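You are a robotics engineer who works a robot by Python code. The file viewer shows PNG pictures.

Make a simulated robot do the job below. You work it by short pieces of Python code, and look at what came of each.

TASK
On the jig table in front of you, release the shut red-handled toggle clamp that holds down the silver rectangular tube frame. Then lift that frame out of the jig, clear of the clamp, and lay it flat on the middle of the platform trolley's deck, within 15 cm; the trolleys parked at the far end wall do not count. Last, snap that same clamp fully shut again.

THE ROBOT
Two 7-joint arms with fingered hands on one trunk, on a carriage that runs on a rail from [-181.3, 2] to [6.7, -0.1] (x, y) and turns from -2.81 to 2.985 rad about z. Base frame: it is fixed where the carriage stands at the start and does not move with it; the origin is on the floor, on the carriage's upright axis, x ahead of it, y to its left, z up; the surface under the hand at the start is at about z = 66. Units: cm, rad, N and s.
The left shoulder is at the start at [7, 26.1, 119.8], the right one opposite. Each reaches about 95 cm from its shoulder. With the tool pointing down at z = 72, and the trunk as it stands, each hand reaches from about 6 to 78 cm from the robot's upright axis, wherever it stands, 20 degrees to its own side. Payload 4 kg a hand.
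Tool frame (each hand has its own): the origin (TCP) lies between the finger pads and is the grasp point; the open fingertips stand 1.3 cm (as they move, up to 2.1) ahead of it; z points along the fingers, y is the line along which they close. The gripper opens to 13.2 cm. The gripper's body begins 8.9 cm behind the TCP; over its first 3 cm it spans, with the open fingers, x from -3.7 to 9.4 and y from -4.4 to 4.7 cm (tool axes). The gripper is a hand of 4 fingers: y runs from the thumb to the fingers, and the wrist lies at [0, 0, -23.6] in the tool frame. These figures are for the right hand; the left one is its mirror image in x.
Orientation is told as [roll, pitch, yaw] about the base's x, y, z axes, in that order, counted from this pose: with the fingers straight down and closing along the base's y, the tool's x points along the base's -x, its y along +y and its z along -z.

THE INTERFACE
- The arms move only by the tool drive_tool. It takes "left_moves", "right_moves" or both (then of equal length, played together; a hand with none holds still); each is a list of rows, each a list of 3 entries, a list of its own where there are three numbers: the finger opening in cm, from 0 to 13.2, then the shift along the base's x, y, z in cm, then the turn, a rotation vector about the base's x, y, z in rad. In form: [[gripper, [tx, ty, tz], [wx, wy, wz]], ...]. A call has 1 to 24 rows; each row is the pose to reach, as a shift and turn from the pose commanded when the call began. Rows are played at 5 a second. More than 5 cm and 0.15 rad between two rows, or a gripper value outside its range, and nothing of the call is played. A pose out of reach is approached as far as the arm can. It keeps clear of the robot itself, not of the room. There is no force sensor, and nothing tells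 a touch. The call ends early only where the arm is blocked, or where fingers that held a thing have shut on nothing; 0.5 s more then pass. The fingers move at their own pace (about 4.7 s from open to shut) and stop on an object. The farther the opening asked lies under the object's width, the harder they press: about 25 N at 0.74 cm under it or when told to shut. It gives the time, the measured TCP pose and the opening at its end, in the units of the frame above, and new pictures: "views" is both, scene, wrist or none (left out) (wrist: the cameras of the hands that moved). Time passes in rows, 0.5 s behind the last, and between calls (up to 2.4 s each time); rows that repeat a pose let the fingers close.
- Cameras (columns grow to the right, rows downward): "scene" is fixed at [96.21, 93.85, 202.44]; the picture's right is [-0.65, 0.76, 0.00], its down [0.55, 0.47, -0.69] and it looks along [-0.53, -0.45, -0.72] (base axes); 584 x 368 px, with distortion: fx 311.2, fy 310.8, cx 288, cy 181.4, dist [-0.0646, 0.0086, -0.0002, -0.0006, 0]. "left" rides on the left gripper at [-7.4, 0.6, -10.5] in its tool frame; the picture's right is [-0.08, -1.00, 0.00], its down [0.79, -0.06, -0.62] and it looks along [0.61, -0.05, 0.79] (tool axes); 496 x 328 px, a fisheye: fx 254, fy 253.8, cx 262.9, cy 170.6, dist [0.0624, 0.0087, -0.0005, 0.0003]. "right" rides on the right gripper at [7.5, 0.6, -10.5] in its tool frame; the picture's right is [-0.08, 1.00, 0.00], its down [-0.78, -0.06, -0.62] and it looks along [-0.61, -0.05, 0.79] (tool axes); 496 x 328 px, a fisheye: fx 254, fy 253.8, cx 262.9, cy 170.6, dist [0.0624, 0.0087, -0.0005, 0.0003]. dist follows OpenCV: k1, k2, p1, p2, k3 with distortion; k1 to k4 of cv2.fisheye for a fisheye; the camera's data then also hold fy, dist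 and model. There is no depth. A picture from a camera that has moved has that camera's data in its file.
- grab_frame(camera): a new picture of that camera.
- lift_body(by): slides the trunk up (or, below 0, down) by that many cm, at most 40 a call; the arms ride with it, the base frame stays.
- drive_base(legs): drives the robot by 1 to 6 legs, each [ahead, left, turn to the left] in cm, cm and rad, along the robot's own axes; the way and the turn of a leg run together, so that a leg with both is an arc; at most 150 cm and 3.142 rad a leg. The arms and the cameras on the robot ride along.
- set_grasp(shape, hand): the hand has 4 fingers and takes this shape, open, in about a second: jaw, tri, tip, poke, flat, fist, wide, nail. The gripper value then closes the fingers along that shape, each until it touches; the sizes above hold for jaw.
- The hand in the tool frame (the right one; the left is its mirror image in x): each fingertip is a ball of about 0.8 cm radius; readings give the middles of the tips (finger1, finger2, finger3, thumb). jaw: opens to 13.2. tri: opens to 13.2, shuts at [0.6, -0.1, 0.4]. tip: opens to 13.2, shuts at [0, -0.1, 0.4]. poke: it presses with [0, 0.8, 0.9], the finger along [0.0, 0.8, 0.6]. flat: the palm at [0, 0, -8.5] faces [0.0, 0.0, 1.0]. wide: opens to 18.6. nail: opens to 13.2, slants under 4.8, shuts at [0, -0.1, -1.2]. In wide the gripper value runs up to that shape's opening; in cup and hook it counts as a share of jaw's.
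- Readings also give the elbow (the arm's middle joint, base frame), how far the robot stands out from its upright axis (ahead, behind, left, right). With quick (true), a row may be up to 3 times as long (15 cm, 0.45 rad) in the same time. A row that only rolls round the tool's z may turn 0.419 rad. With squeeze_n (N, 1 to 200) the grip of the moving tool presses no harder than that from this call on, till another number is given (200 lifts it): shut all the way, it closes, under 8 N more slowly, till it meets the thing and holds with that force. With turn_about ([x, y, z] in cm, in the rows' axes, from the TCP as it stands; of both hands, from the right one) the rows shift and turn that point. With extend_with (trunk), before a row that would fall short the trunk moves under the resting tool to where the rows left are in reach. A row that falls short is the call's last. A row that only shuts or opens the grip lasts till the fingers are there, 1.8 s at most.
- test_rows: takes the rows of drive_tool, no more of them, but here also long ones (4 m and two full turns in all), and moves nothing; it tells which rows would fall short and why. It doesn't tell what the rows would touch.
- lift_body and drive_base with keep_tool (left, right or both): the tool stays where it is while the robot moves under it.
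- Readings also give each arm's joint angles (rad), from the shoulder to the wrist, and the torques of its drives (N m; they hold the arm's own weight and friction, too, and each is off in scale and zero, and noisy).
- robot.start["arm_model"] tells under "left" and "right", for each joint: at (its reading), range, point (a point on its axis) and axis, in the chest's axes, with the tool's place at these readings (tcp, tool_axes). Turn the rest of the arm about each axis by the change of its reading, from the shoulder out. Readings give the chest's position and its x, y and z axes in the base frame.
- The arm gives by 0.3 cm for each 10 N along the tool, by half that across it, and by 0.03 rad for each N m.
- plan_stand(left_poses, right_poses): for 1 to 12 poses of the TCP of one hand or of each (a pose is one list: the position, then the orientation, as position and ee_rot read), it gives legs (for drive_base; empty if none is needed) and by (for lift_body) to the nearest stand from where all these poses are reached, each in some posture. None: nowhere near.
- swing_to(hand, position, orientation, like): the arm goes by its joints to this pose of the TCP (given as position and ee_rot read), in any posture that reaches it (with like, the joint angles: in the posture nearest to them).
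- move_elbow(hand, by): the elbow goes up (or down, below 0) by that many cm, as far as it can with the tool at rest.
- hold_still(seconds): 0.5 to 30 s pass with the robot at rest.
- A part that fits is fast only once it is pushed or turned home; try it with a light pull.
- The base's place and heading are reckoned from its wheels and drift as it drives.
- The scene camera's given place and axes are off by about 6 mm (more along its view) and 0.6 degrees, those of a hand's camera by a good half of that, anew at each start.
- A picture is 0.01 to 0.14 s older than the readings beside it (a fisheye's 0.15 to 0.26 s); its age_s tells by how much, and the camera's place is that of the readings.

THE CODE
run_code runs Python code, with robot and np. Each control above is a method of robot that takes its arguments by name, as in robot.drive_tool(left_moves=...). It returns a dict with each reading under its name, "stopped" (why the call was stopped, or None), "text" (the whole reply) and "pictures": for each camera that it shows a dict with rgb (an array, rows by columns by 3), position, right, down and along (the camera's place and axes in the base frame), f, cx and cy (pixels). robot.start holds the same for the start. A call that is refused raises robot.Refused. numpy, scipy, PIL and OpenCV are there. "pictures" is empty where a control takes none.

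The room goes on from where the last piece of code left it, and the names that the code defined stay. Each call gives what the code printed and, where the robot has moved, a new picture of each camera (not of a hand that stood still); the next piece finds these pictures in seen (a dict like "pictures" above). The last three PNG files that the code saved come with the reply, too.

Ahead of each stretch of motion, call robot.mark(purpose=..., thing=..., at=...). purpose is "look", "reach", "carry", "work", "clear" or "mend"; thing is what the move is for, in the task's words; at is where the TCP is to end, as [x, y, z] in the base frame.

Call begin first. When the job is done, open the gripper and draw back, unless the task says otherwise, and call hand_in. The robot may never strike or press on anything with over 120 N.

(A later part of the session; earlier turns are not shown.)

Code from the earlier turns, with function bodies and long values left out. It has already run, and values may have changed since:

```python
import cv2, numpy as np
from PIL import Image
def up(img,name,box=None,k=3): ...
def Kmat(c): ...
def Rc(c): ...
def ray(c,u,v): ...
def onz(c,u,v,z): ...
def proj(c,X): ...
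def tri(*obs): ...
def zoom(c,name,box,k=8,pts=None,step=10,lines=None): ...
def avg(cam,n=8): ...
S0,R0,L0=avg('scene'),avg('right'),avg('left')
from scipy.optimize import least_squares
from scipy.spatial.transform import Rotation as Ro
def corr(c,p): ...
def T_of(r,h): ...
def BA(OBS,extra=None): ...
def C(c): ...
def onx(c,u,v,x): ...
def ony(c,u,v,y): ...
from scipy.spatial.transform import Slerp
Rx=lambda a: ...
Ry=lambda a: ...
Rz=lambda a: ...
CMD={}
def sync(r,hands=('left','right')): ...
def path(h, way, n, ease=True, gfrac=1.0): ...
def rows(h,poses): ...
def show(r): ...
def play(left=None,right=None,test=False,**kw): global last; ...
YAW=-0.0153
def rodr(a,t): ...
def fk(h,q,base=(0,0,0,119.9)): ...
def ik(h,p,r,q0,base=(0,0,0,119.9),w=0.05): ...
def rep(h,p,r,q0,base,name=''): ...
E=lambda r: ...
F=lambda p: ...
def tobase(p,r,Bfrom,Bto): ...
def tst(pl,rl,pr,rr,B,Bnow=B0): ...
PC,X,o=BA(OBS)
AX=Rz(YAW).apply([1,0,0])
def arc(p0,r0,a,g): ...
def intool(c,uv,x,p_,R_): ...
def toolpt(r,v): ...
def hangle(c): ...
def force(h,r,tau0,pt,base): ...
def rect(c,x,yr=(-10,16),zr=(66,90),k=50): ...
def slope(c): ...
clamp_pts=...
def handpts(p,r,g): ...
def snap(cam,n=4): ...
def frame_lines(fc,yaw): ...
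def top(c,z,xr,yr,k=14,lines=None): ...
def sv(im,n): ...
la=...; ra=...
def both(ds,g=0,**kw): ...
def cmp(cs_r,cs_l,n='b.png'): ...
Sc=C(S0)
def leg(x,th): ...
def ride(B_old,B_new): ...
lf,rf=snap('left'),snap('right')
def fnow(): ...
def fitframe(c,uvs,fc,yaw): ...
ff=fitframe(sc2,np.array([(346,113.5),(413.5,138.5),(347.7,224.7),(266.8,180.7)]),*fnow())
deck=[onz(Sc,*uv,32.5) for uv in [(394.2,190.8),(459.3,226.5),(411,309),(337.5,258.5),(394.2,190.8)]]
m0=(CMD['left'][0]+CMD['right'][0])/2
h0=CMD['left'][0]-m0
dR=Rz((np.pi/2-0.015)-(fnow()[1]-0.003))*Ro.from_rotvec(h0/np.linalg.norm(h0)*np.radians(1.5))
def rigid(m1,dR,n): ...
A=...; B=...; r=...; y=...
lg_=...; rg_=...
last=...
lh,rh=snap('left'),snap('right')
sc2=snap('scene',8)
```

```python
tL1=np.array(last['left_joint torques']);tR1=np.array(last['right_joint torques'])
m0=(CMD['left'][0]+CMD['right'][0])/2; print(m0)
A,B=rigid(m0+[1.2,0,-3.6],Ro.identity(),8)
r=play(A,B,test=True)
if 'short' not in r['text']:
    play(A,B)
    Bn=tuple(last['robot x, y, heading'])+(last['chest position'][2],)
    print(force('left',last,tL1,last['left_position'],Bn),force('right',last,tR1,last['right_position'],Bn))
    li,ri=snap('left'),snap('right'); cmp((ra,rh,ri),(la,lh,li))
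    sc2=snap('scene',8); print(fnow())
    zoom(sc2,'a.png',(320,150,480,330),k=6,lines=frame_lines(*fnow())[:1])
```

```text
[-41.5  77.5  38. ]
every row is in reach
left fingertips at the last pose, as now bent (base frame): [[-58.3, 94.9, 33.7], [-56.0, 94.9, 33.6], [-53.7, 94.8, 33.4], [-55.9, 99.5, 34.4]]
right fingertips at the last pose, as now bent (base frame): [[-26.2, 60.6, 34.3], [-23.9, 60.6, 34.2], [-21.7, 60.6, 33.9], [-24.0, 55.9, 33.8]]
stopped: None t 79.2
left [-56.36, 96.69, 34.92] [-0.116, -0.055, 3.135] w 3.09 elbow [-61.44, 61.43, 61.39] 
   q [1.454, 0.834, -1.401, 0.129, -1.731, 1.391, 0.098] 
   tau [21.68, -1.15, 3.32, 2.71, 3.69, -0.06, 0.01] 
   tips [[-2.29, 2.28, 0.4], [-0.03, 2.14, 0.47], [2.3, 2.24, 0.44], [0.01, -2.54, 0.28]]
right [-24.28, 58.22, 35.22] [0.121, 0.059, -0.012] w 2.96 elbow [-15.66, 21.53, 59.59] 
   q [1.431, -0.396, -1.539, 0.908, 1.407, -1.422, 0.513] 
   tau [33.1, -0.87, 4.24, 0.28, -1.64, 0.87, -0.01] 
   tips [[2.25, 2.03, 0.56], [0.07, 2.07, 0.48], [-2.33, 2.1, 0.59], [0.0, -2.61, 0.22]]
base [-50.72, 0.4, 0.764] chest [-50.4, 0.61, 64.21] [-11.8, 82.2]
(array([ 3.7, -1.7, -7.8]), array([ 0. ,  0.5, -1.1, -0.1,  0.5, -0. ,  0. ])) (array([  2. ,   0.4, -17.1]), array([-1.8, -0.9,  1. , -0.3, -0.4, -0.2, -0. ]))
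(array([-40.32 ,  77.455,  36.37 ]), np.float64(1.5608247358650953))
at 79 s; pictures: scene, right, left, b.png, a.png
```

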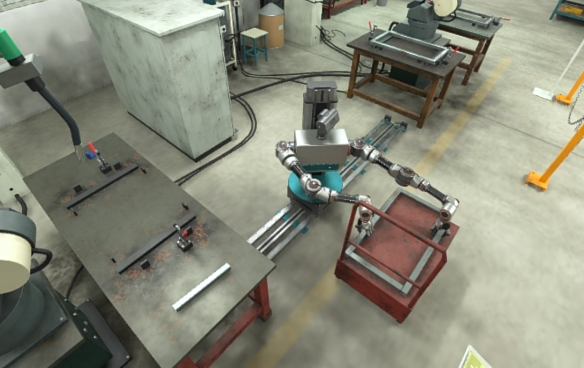

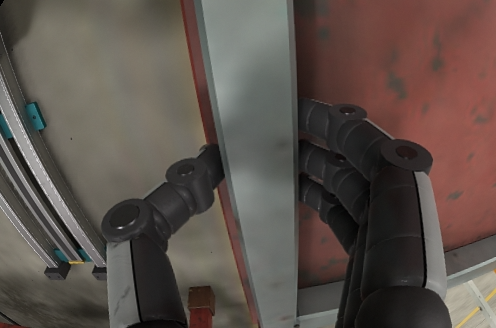

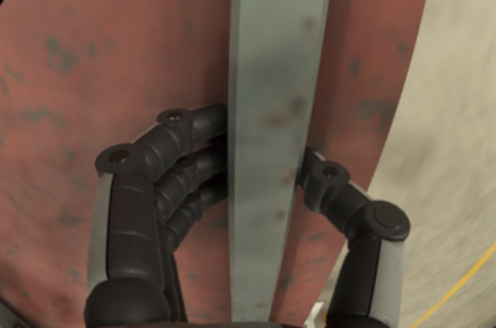

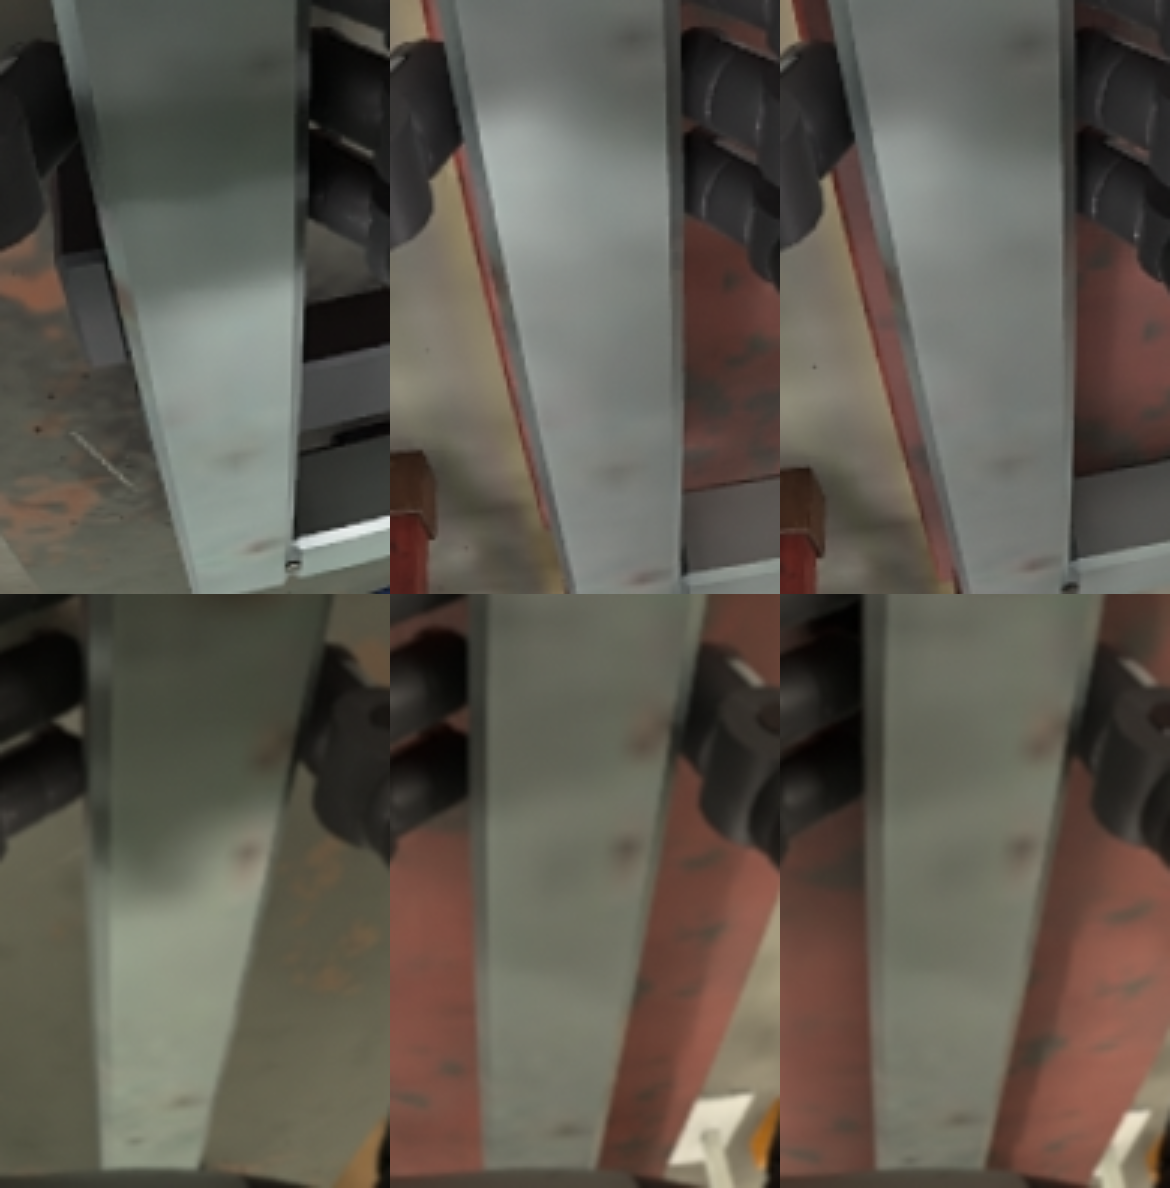

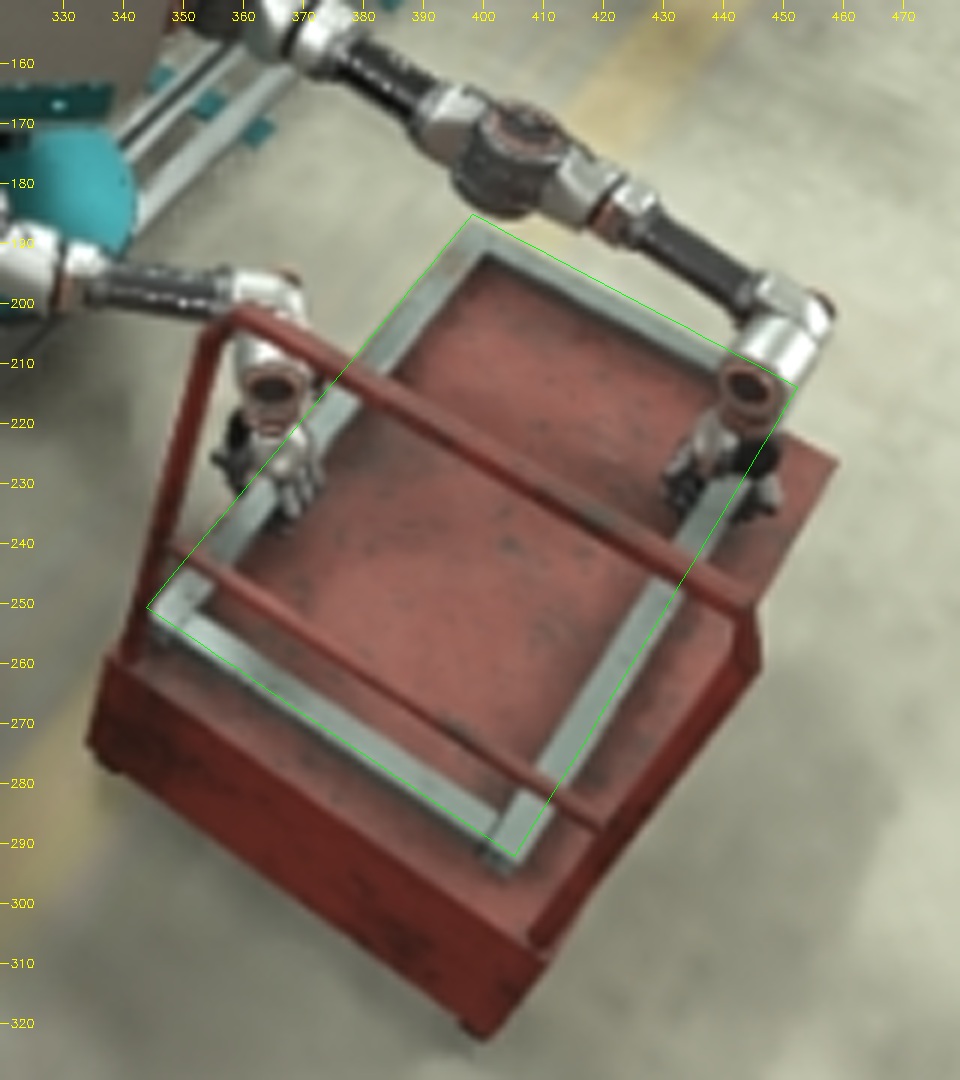

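```python
Bn=tuple(last['robot x, y, heading'])+(last['chest position'][2],)
RS=Rz(YAW)*Ry(-np.radians(65))*Rz(np.pi)
HP=np.array([63.85,12.2,75.85])
def shutpose(a,roll=None):
    roll=a if roll is None else roll
    hp=arc(HP,RS,np.radians(a),0)[0]; r_=Ro.from_rotvec(AX*np.radians(roll))*RS
    return hp-toolpt(r_,[-4.1,2.6,-1.8]),r_,0
for B3 in [(-15,0,0.764,104),(-5,0,0.764,104),(-15,0,0.5,104),(-5,0,0.4,104),(-20,0,0.764,104),(-5,0,1.1,104)]:
    print(B3)
    for q0 in ([1.0,0.3,-0.5,1.5,0,0.5,-2],[1.3,0.5,-1.5,1.5,0,0.8,-2],[1.3,0.5,-1.5,1.5,2.5,-0.8,-2],[1.3,0.5,-1.5,1.5,0,0.8,1]):
        q=q0;out=[]
        for a in (61,30,0):
            p,r_,_=shutpose(a); q,e=ik('right',p,r_,q,B3); out.append((q.round(2),round(e,2)))
        print('  ',out[0],out[2])
```

```text
(-15, 0, 0.764, 104)
   (array([ 0.06,  0.99, -0.22,  2.08, -0.22, -1.  , -2.37]), np.float64(0.0)) (array([ 0.91,  0.87, -1.27,  1.77, -0.  , -1.57, -2.99]), np.float64(0.0))
   (array([ 0.35,  0.02,  0.75,  2.06, -2.83,  1.07, -0.92]), np.float64(0.0)) (array([ 1.46,  0.91, -1.67,  1.7 , -2.8 ,  1.51,  0.17]), np.float64(0.0))
   (array([ 1.1 ,  1.44, -1.59,  2.06, -0.29, -1.03, -1.69]), np.float64(0.0)) (array([ 1.31,  0.93, -1.81,  1.81,  0.19, -1.54, -2.72]), np.float64(0.0))
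   (array([ 0.21,  0.3 ,  0.56,  2.06, -2.85,  1.03, -0.53]), np.float64(0.0)) (array([ 1.46,  0.91, -1.67,  1.7 , -2.8 ,  1.51,  0.17]), np.float64(0.0))
(-5, 0, 0.764, 104)
   (array([-0.08,  0.76, -0.15,  2.36, -0.35, -1.19, -2.56]), np.float64(0.0)) (array([ 0.78,  0.82, -1.22,  2.01, -0.11, -1.84, -2.99]), np.float64(0.0))
   (array([ 0.27, -0.25,  0.82,  2.36, -2.83,  1.16, -1.05]), np.float64(0.0)) (array([ 0.19, -0.39,  0.77,  2.06, -2.85,  0.71, -2.16]), np.float64(12.77))
   (array([ 1.07,  1.46, -1.68,  2.35, -0.37, -1.32, -1.69]), np.float64(0.0)) (array([ 1.27,  0.9 , -1.84,  2.07,  0.17, -1.83, -2.62]), np.float64(0.0))
   (array([ 0.2 , -0.15,  0.74,  2.37, -2.85,  1.15, -0.9 ]), np.float64(0.0)) (array([ 0.19, -0.39,  0.77,  2.06, -2.85,  0.71, -2.16]), np.float64(12.77))
(-15, 0, 0.5, 104)
   (array([ 0.62,  0.78, -0.78,  1.87, -0.21, -0.97, -2.41]), np.float64(0.0)) (array([ 1.15,  0.5 , -1.52,  1.49,  0.06, -1.46, -2.99]), np.float64(0.0))
   (array([ 0.58, -0.39,  0.76,  1.85, -2.85,  0.96, -1.38]), np.float64(1.21)) (array([ 0.52, -0.39,  0.66,  1.39, -2.85,  0.33, -2.4 ]), np.float64(12.57))
   (array([ 1.13,  1.01, -1.51,  1.87, -0.22, -0.99, -1.9 ]), np.float64(0.0)) (array([ 1.35,  0.52, -1.84,  1.53,  0.23, -1.43, -2.79]), np.float64(0.0))
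   (array([ 0.58, -0.39,  0.76,  1.85, -2.85,  0.96, -1.38]), np.float64(1.21)) (array([ 0.52, -0.39,  0.66,  1.39, -2.85,  0.33, -2.4 ]), np.float64(12.57))
(-5, 0, 0.4, 104)
   (array([ 0.56,  0.64, -0.84,  2.08, -0.31, -1.16, -2.49]), np.float64(0.0)) (array([ 1.09,  0.37, -1.53,  1.67, -0.01, -1.67, -2.99]), np.float64(0.0))
   (array([ 0.3 , -0.39,  0.43,  2.08, -2.85,  0.99, -1.16]), np.float64(2.2)) (array([ 0.21, -0.39,  0.33,  1.72, -2.85,  0.49, -2.18]), np.float64(14.86))
   (array([ 1.2 ,  0.9 , -1.66,  2.09, -0.25, -1.24, -1.88]), np.float64(0.0)) (array([ 1.39,  0.38, -1.93,  1.73,  0.26, -1.64, -2.68]), np.float64(0.0))
   (array([ 2.19,  0.36, -2.56,  2.08, -2.85,  1.25,  1.94]), np.float64(1.45)) (array([ 1.98, -0.09, -2.56,  1.5 , -2.19,  1.15,  0.78]), np.float64(0.0))
(-20, 0, 0.764, 104)
   (array([ 0.21,  1.12, -0.4 ,  1.91, -0.2 , -0.89, -2.21]), np.float64(0.0)) (array([ 1.  ,  0.88, -1.33,  1.61,  0.05, -1.44, -2.99]), np.float64(0.0))
   (array([ 0.39,  0.16,  0.7 ,  1.89, -2.81,  0.99, -0.85]), np.float64(0.0)) (array([ 1.35,  0.91, -1.49,  1.54, -2.85,  1.39,  0.03]), np.float64(0.0))
   (array([ 1.08,  1.41, -1.53,  1.9 , -0.27, -0.9 , -1.7 ]), np.float64(0.0)) (array([ 1.31,  0.92, -1.78,  1.65,  0.2 , -1.4 , -2.77]), np.float64(0.0))
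   (array([ 0.19,  0.67,  0.34,  1.89, -2.85,  0.91, -0.14]), np.float64(0.0)) (array([ 1.35,  0.91, -1.49,  1.54, -2.85,  1.39,  0.03]), np.float64(0.0))
(-5, 0, 1.1, 104)
   (array([-0.8 ,  0.63,  0.54,  2.5 , -0.36, -1.04, -2.41]), np.float64(0.0)) (array([-1.11,  1.87,  0.32,  2.34,  0.25, -1.79, -2.23]), np.float64(0.0))
   (array([ 2.4 ,  2.56, -2.08,  2.5 , -2.85,  1.02,  0.28]), np.float64(0.57)) (array([ 1.13,  1.4 , -1.4 ,  2.24, -2.85,  1.85,  0.33]), np.float64(0.0))
   (array([ 1.21,  2.04, -2.05,  2.46, -0.57, -1.24, -1.46]), np.float64(0.0)) (array([ 1.26,  1.4 , -1.96,  2.32,  0.13, -1.85, -2.46]), np.float64(0.0))
   (array([ 2.4 ,  2.56, -2.08,  2.5 , -2.85,  1.02,  0.28]), np.float64(0.57)) (array([ 1.13,  1.4 , -1.4 ,  2.24, -2.85,  1.85,  0.33]), np.float64(0.0))
at 79 s; pictures: none, as the robot has not moved
```

```python
robot.mark(purpose='clear',thing='silver rectangular tube frame',at=F(CMD['right'][0]+[0,0,40]))
play([(CMD['left'][0],CMD['left'][1],7)],[(CMD['right'][0],CMD['right'][1],7)])
if min(last['left_width'],last['right_width'])>6:
    last=robot.lift_body(by=40); show(last); sync(last)
    lj,rj=snap('left'),snap('right'); sc2=snap('scene',8)
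    zoom(sc2,'a.png',(320,150,480,330),k=6,lines=frame_lines(np.array([-40.3,77.6,36.1]),1.56)[:1])
    Bn=tuple(last['robot x, y, heading'])+(last['chest position'][2],)
    # clearance of the closing stroke
    def rpts(p,r):
        P=[]
        for x in(-2.3,0,2.3): P+=list(np.linspace([x,.2,.5],[x,2.1,-.8],3))+list(np.linspace([x,2.1,-.8],[x,3.7,-4],5))+list(np.linspace([x,3.7,-4],[x,3.3,-9],5))
        P+=list(np.linspace([0,-.6,.4],[0,-4,-4],5))+[[7.4,.6,-10.5]]
        return np.array([p+toolpt(r,v) for v in P])
    armp=clamp_pts[12:]
    for roll in (61,50,40,30):
        p,r_,_=shutpose(68,roll)
        print(roll,p,[round(float(np.min(np.linalg.norm(rpts(p+toolpt(r_,[0,0,-b]),r_)[:,None]-cp,axis=2))),1) for cp in (armp,clamp_pts[:12]) for b in (0,2,4)])
```

```text
stopped: None t 82.0
left [-55.92, 96.6, 34.99] [-0.119, -0.047, 3.131] w 6.89 elbow [-60.73, 61.23, 61.32] 
   q [1.454, 0.822, -1.395, 0.105, -1.724, 1.388, 0.079] 
   tau [15.76, 2.6, 1.52, 0.42, 0.63, -0.78, 0.05] 
   tips [[-2.27, 4.32, 0.45], [-0.01, 4.29, 0.49], [2.27, 4.18, 0.47], [0.0, -4.39, 0.3]]
right [-24.0, 58.54, 34.33] [0.127, 0.056, -0.013] w 7.01 elbow [-15.99, 21.69, 59.09] 
   q [1.417, -0.403, -1.546, 0.885, 1.398, -1.408, 0.499] 
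   tau [31.6, -2.3, 4.1, 1.72, -1.09, 0.44, 0.03] 
   tips [[2.27, 4.26, 0.5], [0.01, 4.3, 0.53], [-2.37, 4.32, 0.48], [-0.02, -4.52, 0.38]]
base [-50.71, 0.4, 0.764] chest [-50.47, 0.52, 64.14] [-11.8, 82.2]
stopped: None t 87.3
left [-55.94, 96.83, 74.72] [-0.123, -0.052, 3.131] w 6.94 elbow [-61.15, 61.5, 101.57] 
   q [1.447, 0.819, -1.374, 0.101, -1.747, 1.379, 0.08] 
   tau [18.69, 3.08, 1.76, 0.8, 1.13, 0.08, 0.01] 
   tips [[-2.27, 4.32, 0.45], [-0.01, 4.29, 0.49], [2.32, 4.26, 0.46], [0.0, -4.39, 0.3]]
right [-23.87, 58.5, 74.34] [0.127, 0.056, -0.013] w 7.01 elbow [-15.91, 21.92, 99.4] 
   q [1.419, -0.405, -1.555, 0.878, 1.407, -1.401, 0.496] 
   tau [32.35, -2.65, 4.4, 1.61, -0.98, 0.4, 0.03] 
   tips [[2.27, 4.26, 0.5], [0.01, 4.3, 0.53], [-2.37, 4.32, 0.48], [-0.02, -4.52, 0.38]]
base [-50.71, 0.4, 0.764] chest [-50.47, 0.45, 104.05] [-51.8, 42.2]
61 [67.082  3.551 88.182] [3.2, 4.1, 5.0, 3.0, 3.1, 3.9]
50 [67.093  4.282 88.367] [3.7, 4.6, 5.5, 2.8, 2.8, 3.6]
40 [67.104  4.967 88.41 ] [4.2, 5.0, 5.9, 2.7, 2.6, 3.4]
30 [67.114  5.649 88.335] [4.6, 5.4, 6.3, 2.6, 2.3, 3.1]
at 87 s; pictures: scene, right, left, a.png
```

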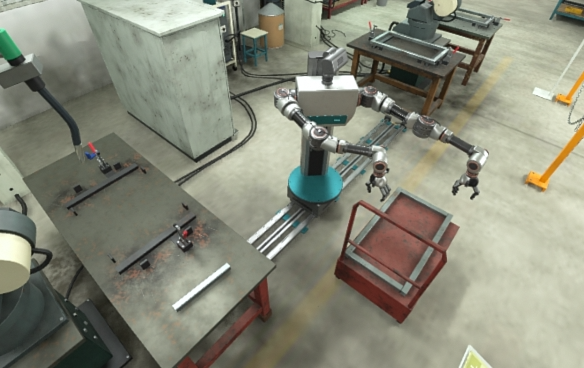

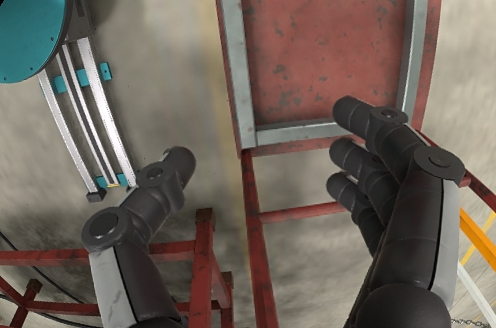

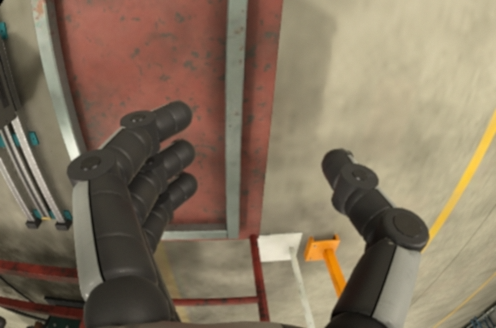

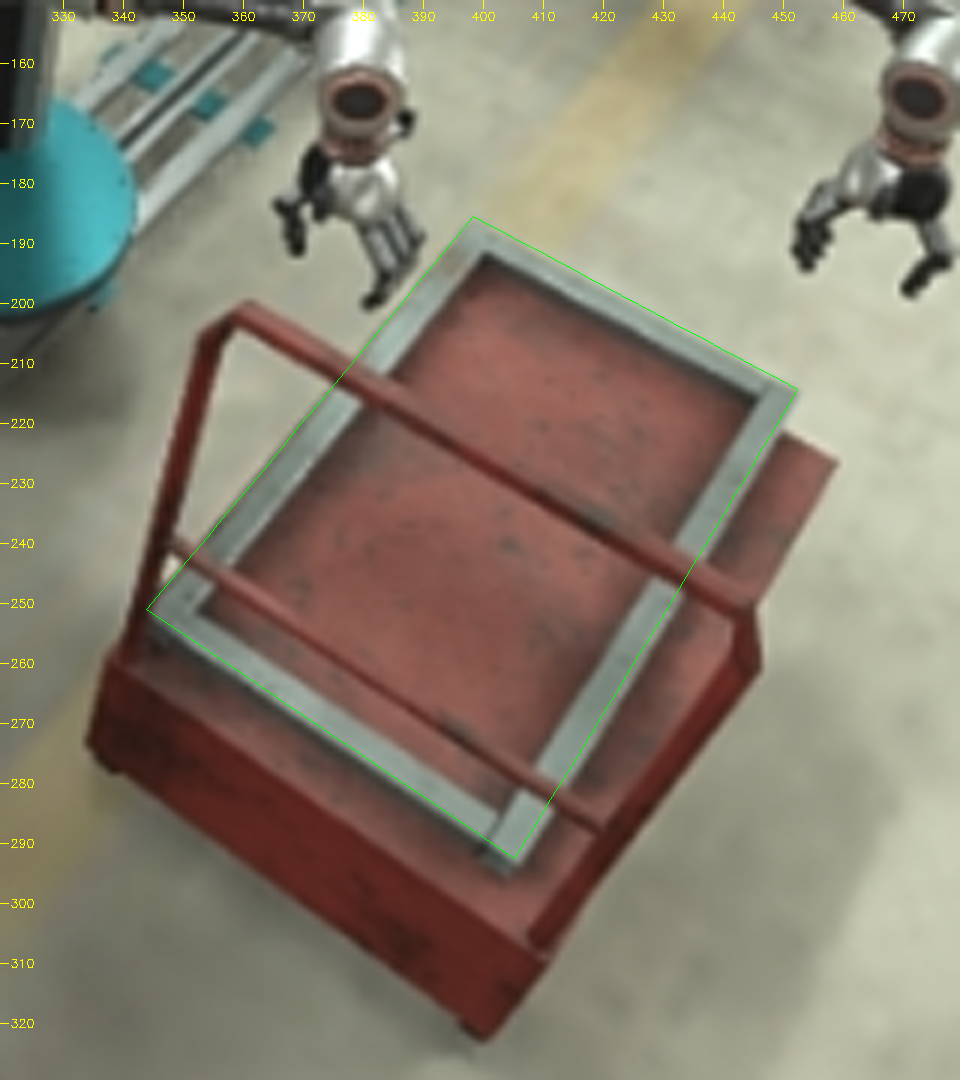

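```python
P1,R1,_=shutpose(68,50); PRE=P1+toolpt(R1,[0,0,-9]); SH=np.array([28.7,-0.32,0])
sl=Slerp([0,1],Ro.concatenate([CMD['right'][1],R1])); print((R1*CMD['right'][1].inv()).magnitude())
pr_=path('right',[(np.array([-6,30,80.]),sl(0.36),3),(PRE-SH,R1,0)],23)
pl_=path('left',[(np.array([-60,72,80.]),CMD['left'][1],7)],23)
q=np.array(last['right_joint angles'])
for i,a in enumerate(pr_):
    q,_=ik('right',a[0],a[1],q,Bn)
    if i%3==1: rep('right',a[0],a[1],q,Bn,str(a[0].round(0)))
r=play(pl_,pr_,test=True)
if 'short' not in r['text']:
    robot.mark(purpose='reach',thing='red handle of the open toggle clamp',at=F(P1))
    r=play(pl_,pr_)
    if not r['stopped']:
        ps=[shutpose(68,50)]+[shutpose(a,max(a,0)*50/61) for a in (55,40,25,10,0,-12)]
        play(None,[(p-SH,r_,g) for p,r_,g in ps],test=True)
```

```text
2.7690675604999453
[-22.  54.  75.] right q [ 1.44 -0.27 -1.57  1.11  1.42 -1.49  0.49] err 0.00 sh [-28. -14. 104.] elb [-12.  20. 100.] wr [-21.  53.  99.] d 66.9
[-15.  42.  77.] right q [ 1.53  0.   -1.63  1.57  1.49 -1.7   0.37] err 0.00 sh [-28. -14. 104.] elb [ -3.  14. 102.] wr [-19.  45. 100.] d 59.2
[-8. 32. 79.] right q [ 1.62  0.21 -1.72  1.89  1.5  -1.85  0.16] err 0.00 sh [-28. -14. 104.] elb [  3.   9. 105.] wr [-16.  37. 101.] d 52.1
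[-0. 24. 82.] right q [ 1.71  0.4  -1.86  2.14  1.39 -1.94 -0.13] err 0.00 sh [-28. -14. 104.] elb [  6.   2. 108.] wr [-14.  29. 100.] d 45.4
[ 8. 16. 84.] right q [ 1.83  0.62 -2.1   2.36  1.09 -1.97 -0.49] err 0.00 sh [-28. -14. 104.] elb [  8.  -6. 111.] wr [-10.  20.  99.] d 38.6
[16. 10. 87.] right q [ 1.99  0.9  -2.46  2.46  0.57 -1.84 -0.97] err 0.00 sh [-28. -14. 104.] elb [  9. -17. 112.] wr [-5. 11. 98.] d 33.7
[24.  4. 89.] right q [ 2.05  1.32 -2.56  2.35  0.04 -1.48 -1.62] err 0.00 sh [-28. -14. 104.] elb [  5. -32. 107.] wr [ 2.  1. 97.] d 33.9
[30.  2. 91.] right q [ 2.11  1.54 -2.54  2.19 -0.12 -1.07 -1.96] err 0.00 sh [-28. -14. 104.] elb [  1. -38. 103.] wr [ 9. -6. 97.] d 37.8
every row is in reach
left fingertips at the last pose, as now bent (base frame): [[-62.3, 68.0, 78.8], [-60.0, 68.0, 78.7], [-57.7, 68.0, 78.5], [-59.9, 76.6, 79.8]]
right fingertips at the last pose, as now bent (base frame): [[31.5, -2.5, 88.8], [30.5, -0.8, 87.4], [29.6, 0.8, 86.1], [30.4, 4.7, 94.2]]
stopped: None t 93.1
left [-59.89, 72.15, 79.76] [-0.121, -0.055, 3.131] w 6.94 elbow [-87.49, 52.76, 103.78] 
   q [1.375, 1.59, -1.381, 1.735, -1.698, 1.536, 0.942] 
   tau [7.65, 4.13, 6.8, -0.14, 1.03, 0.01, 0.02] 
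   tips [[-2.27, 4.32, 0.45], [-0.01, 4.29, 0.49], [2.32, 4.26, 0.46], [0.0, -4.39, 0.3]]
right [30.1, 1.74, 90.91] [-1.232, 0.621, 2.099] w 0.01 elbow [0.91, -37.9, 102.81] 
   q [1.972, 1.55, -2.395, 2.204, -0.119, -1.075, -1.974] 
   tau [13.84, -6.36, 5.87, 1.51, -1.06, -0.02, -0.01] 
   tips [[2.29, 0.18, 0.54], [-0.03, 0.78, 0.6], [-2.34, 0.27, 0.54], [-0.03, -0.53, 0.33]]
base [-50.71, 0.4, 0.764] chest [-50.47, 0.47, 104.06] [-51.8, 42.2]
every row is in reach
right fingertips at the last pose, as now bent (base frame): [[39.9, 14.8, 78.6], [39.0, 14.2, 76.5], [37.9, 14.7, 74.5], [38.7, 15.6, 76.6]]
at 93 s; pictures: scene, right, left
```

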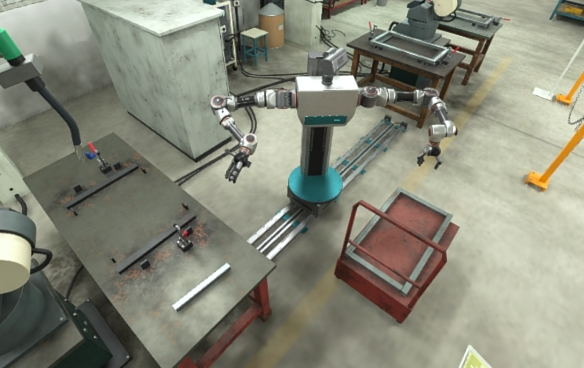

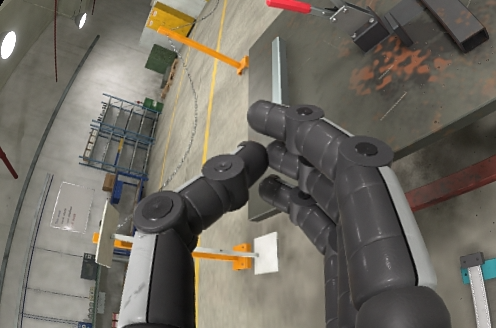

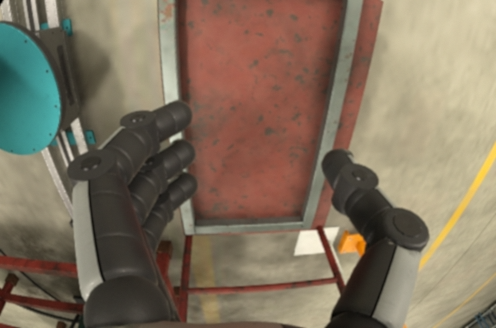

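```python
rk=snap('right')
last=robot.drive_base(legs=[leg(-22,last['robot x, y, heading'][2])]); show(last); sync(last)
Bn=tuple(last['robot x, y, heading'])+(last['chest position'][2],)
rl=snap('right')
tipo=arc(X['redtip'],RS,np.radians(60),0)[0]
zoom(rk,'a.png',(200,0,496,120),k=5,step=20,pts=[tipo,X['pinA'],X['pinB'],X['bolt1'],X['bolt2']])
zoom(rl,'b.png',(0,0,496,328),k=3,step=20,pts=[tipo,X['pinA'],X['pinB'],X['bolt1'],X['bolt2'],X['tube1'],X['tube3']])
sc2=snap('scene',8); p_,R_=T_of(last,'right')
zoom(sc2,'c.png',(150,185,230,265),k=12,step=5,pts=[tipo]+[p_+R_@np.array(t) for t in last['right_fingertips']])
```

```text
stopped: None t 95.5
left [-30.86, 71.89, 79.8] [-0.123, -0.055, 3.129] w 6.94 elbow [-58.65, 52.71, 104.18] 
   q [1.375, 1.59, -1.381, 1.737, -1.698, 1.536, 0.942] 
   tau [7.62, 3.73, 6.92, -0.22, 1.05, 0.23, 0.01] 
   tips [[-2.27, 4.32, 0.45], [-0.01, 4.29, 0.49], [2.32, 4.26, 0.46], [0.0, -4.39, 0.3]]
right [58.9, 1.42, 90.85] [-1.23, 0.619, 2.098] w 0.01 elbow [29.7, -38.17, 103.04] 
   q [1.972, 1.55, -2.395, 2.204, -0.119, -1.075, -1.974] 
   tau [13.4, -6.4, 6.05, 1.28, -1.13, 0.08, -0.02] 
   tips [[2.29, 0.18, 0.54], [-0.03, 0.78, 0.6], [-2.34, 0.27, 0.54], [-0.03, -0.53, 0.33]]
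base [-21.41, 0.37, 0.761] chest [-21.6, 0.26, 104.09] [-51.8, 42.2]
at 95 s; pictures: scene, right, left, a.png, b.png, c.png
```

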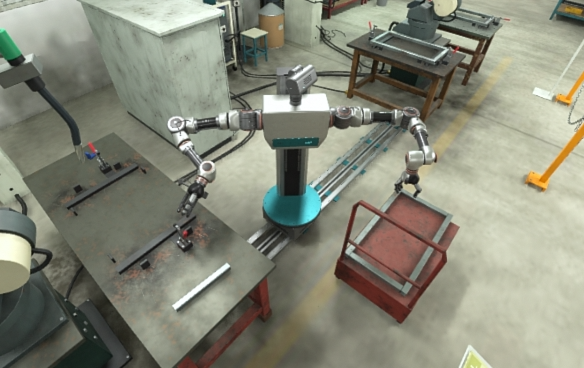

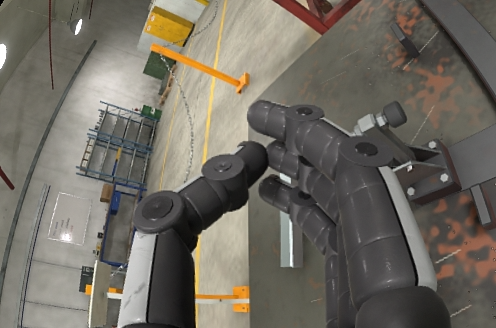

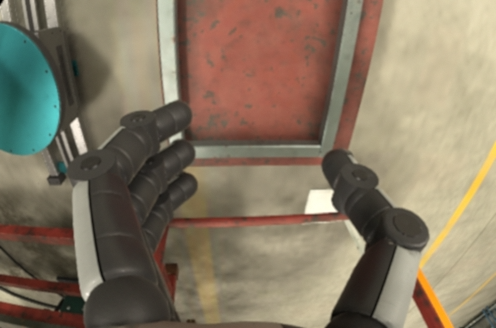

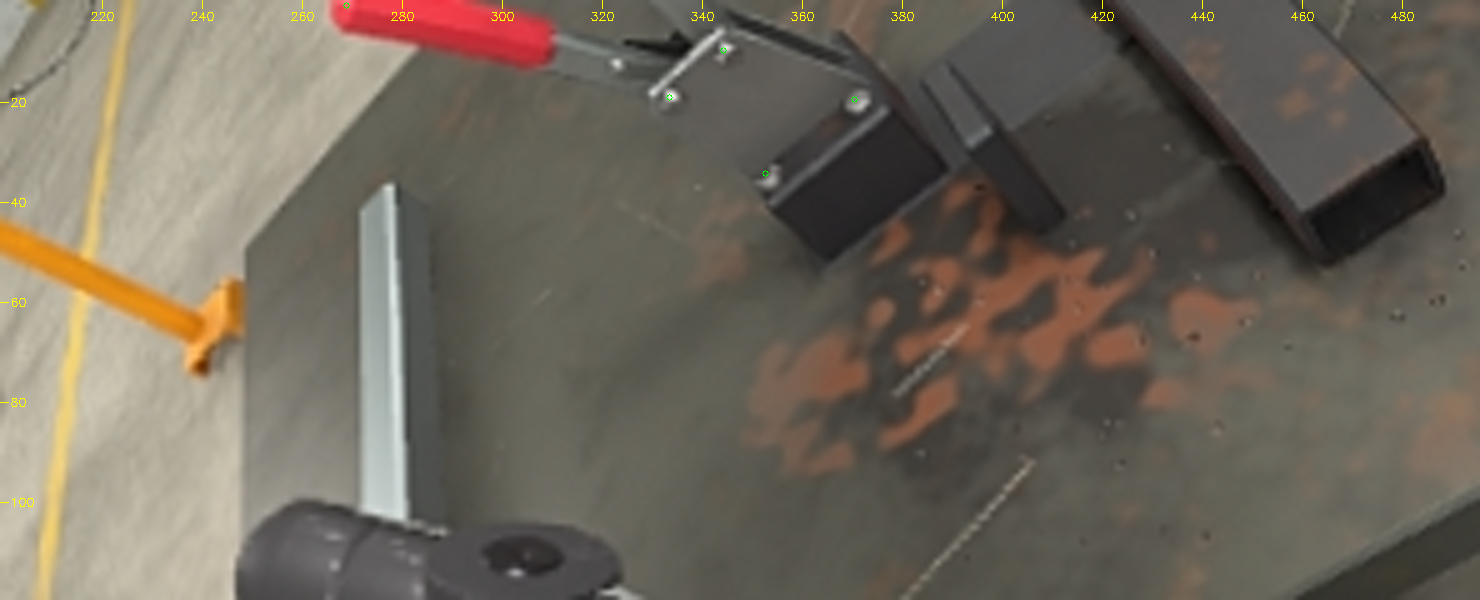

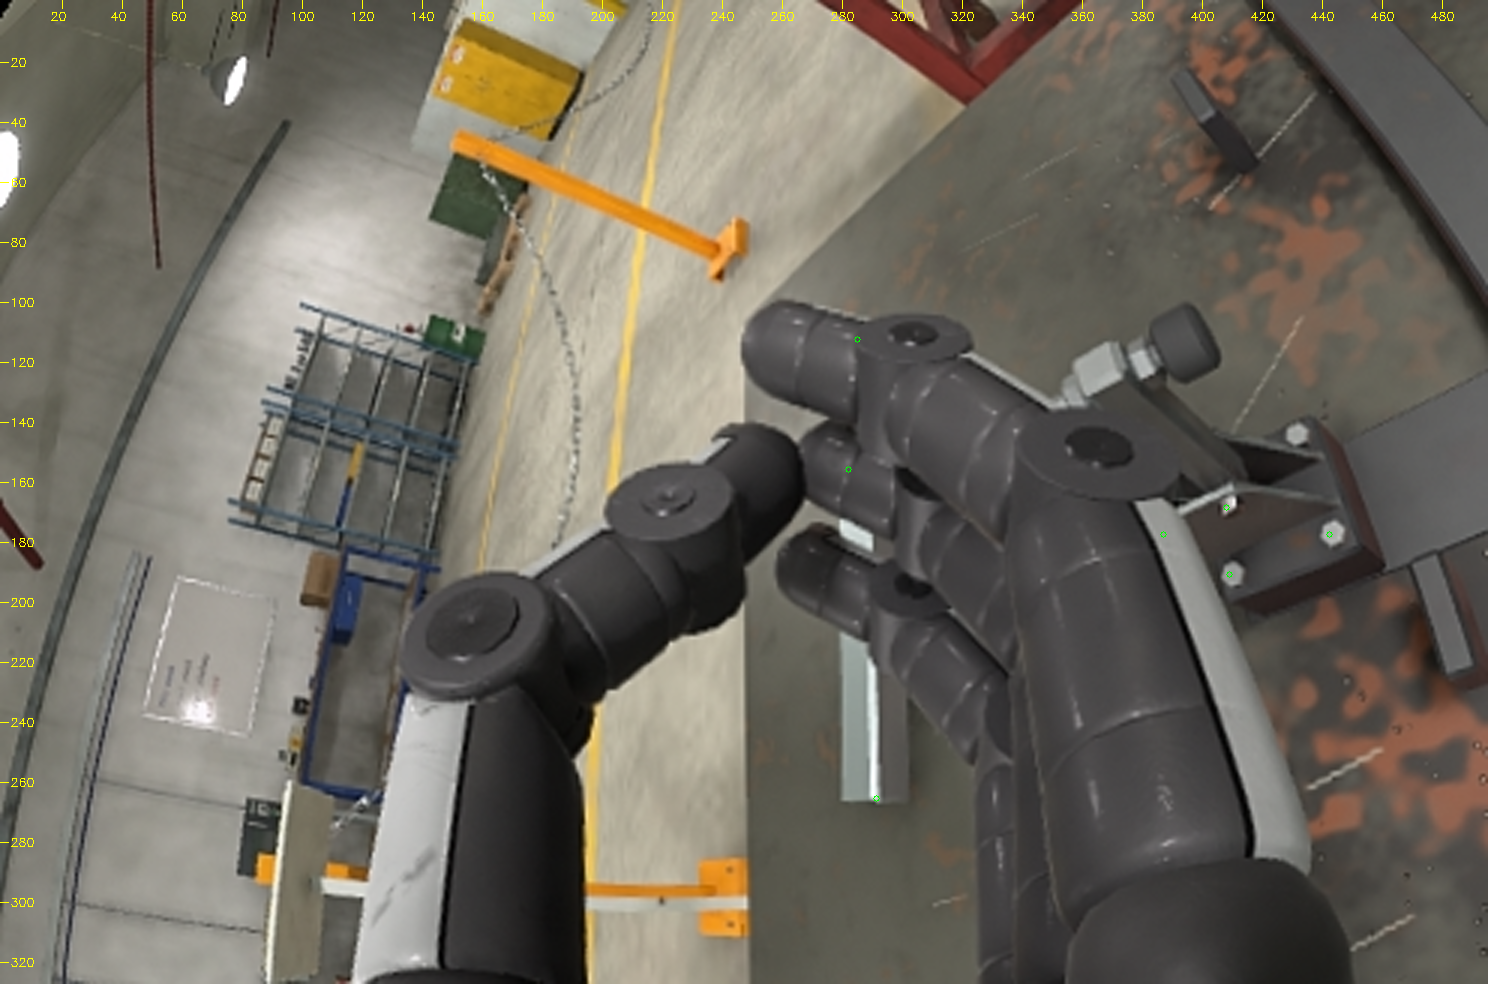

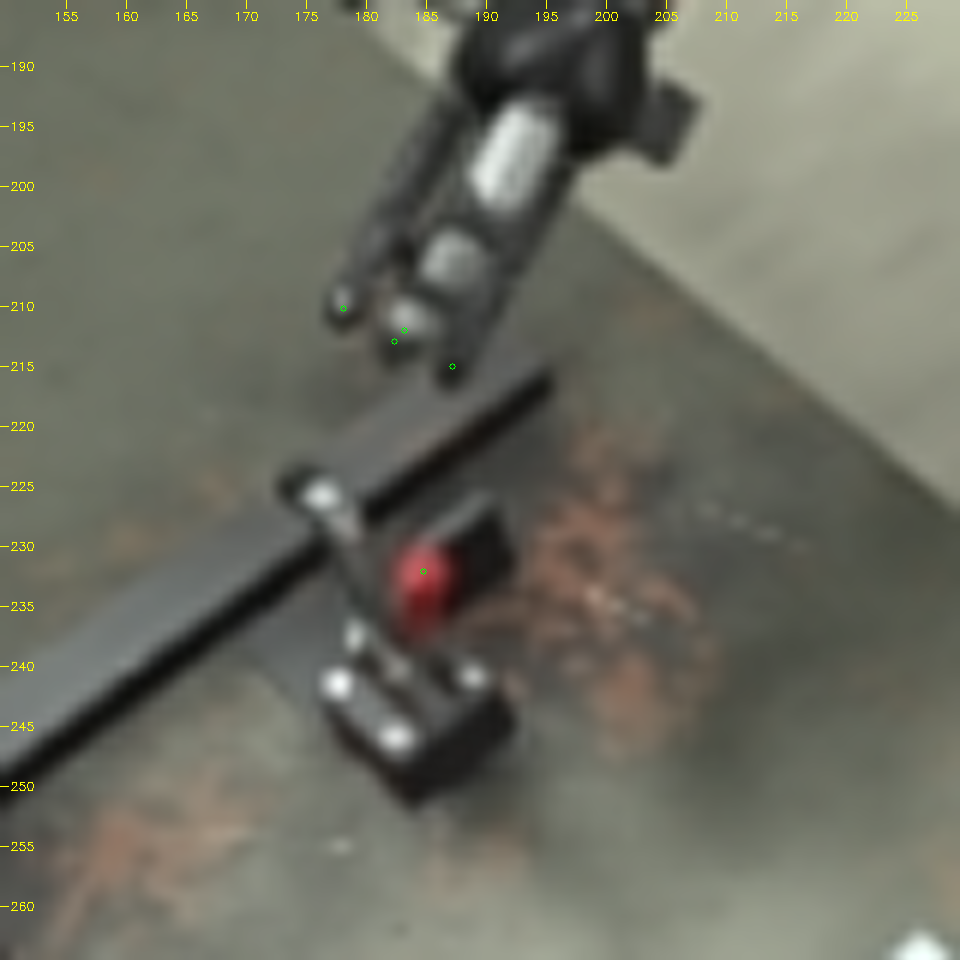

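```python
pa=path('right',[(P1,R1,0)],6)
play(None,pa)
HP=np.array([63.85,12.5,75.88])
ps=[shutpose(a,max(a,0)*50/66) for a in (65,61,56,50,43,36,29,22,16,11,7,4,2,0)]
robot.mark(purpose='work',thing='red-handled toggle clamp',at=F(ps[-1][0]))
play(None,ps); print(ps[-1][0],E(ps[-1][1]))
def look():
    global rm,sc2
    rm=snap('right'); sc2=snap('scene',8)
    tips=[arc(X['redtip'],RS,np.radians(a),0)[0] for a in (0,10,20)]
    zoom(rm,'b.png',(200,60,496,328),k=4,step=20,pts=tips+[X['pinA'],X['pinB'],X['pinC'],X['bolt1'],X['bolt2']])
    sv(rect(rm,63.3,(-10,16),(68,84),50),'a.png')
    sv(np.hstack([cv2.resize(c['rgb'][210:265,160:215],None,fx=12,fy=12,interpolation=cv2.INTER_CUBIC) for c in (S0,sc2)]),'c.png')
look()
```

```text
stopped: None t 97.1
left [-30.88, 71.89, 79.8] [-0.123, -0.052, 3.129] w 6.94 elbow [-58.45, 52.79, 104.02] 
   q [1.323, 1.59, -1.328, 1.737, -1.698, 1.536, 0.942] 
   tau [7.94, 5.18, 6.84, -0.2, 1.19, 0.06, -0.02] 
   tips [[-2.27, 4.32, 0.45], [-0.01, 4.29, 0.49], [2.32, 4.26, 0.46], [0.0, -4.39, 0.3]]
right [67.02, 4.22, 88.44] [-1.232, 0.619, 2.098] w 0.01 elbow [33.22, -33.35, 103.24] 
   q [1.665, 1.388, -2.115, 1.887, -0.117, -0.909, -1.876] 
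   tau [19.65, -2.12, 6.25, 0.0, -0.85, -0.07, -0.08] 
   tips [[2.29, 0.18, 0.54], [-0.03, 0.78, 0.6], [-2.34, 0.27, 0.54], [-0.03, -0.53, 0.33]]
base [-21.37, 0.38, 0.761] chest [-21.63, 0.26, 104.04] [-51.8, 42.2]
stopped: None t 100.1
left [-30.89, 71.91, 79.78] [-0.123, -0.052, 3.129] w 6.94 elbow [-58.34, 52.8, 104.06] 
   q [1.316, 1.59, -1.325, 1.737, -1.698, 1.532, 0.942] 
   tau [7.5, 5.16, 6.8, -0.33, 1.22, 0.05, -0.03] 
   tips [[-2.27, 4.32, 0.45], [-0.01, 4.29, 0.49], [2.32, 4.26, 0.46], [0.0, -4.39, 0.3]]
right [67.27, 15.03, 78.93] [0.002, 1.136, 3.134] w 0.01 elbow [38.71, -14.81, 102.83] 
   q [1.6, 0.859, -2.208, 1.613, 0.332, -1.292, -2.587] 
   tau [28.3, -0.53, 4.88, -1.31, -0.72, -0.34, 0.04] 
   tips [[2.29, 0.18, 0.54], [-0.03, 0.78, 0.6], [-2.34, 0.27, 0.54], [-0.03, -0.53, 0.33]]
base [-21.37, 0.37, 0.761] chest [-21.64, 0.28, 104.14] [-51.8, 42.2]
[67.253 15.048 78.835] [-2.220446049250313e-16, 1.1344640137963142, 3.1262926535897932]
at 100 s; pictures: scene, right, b.png, a.png, c.png
```

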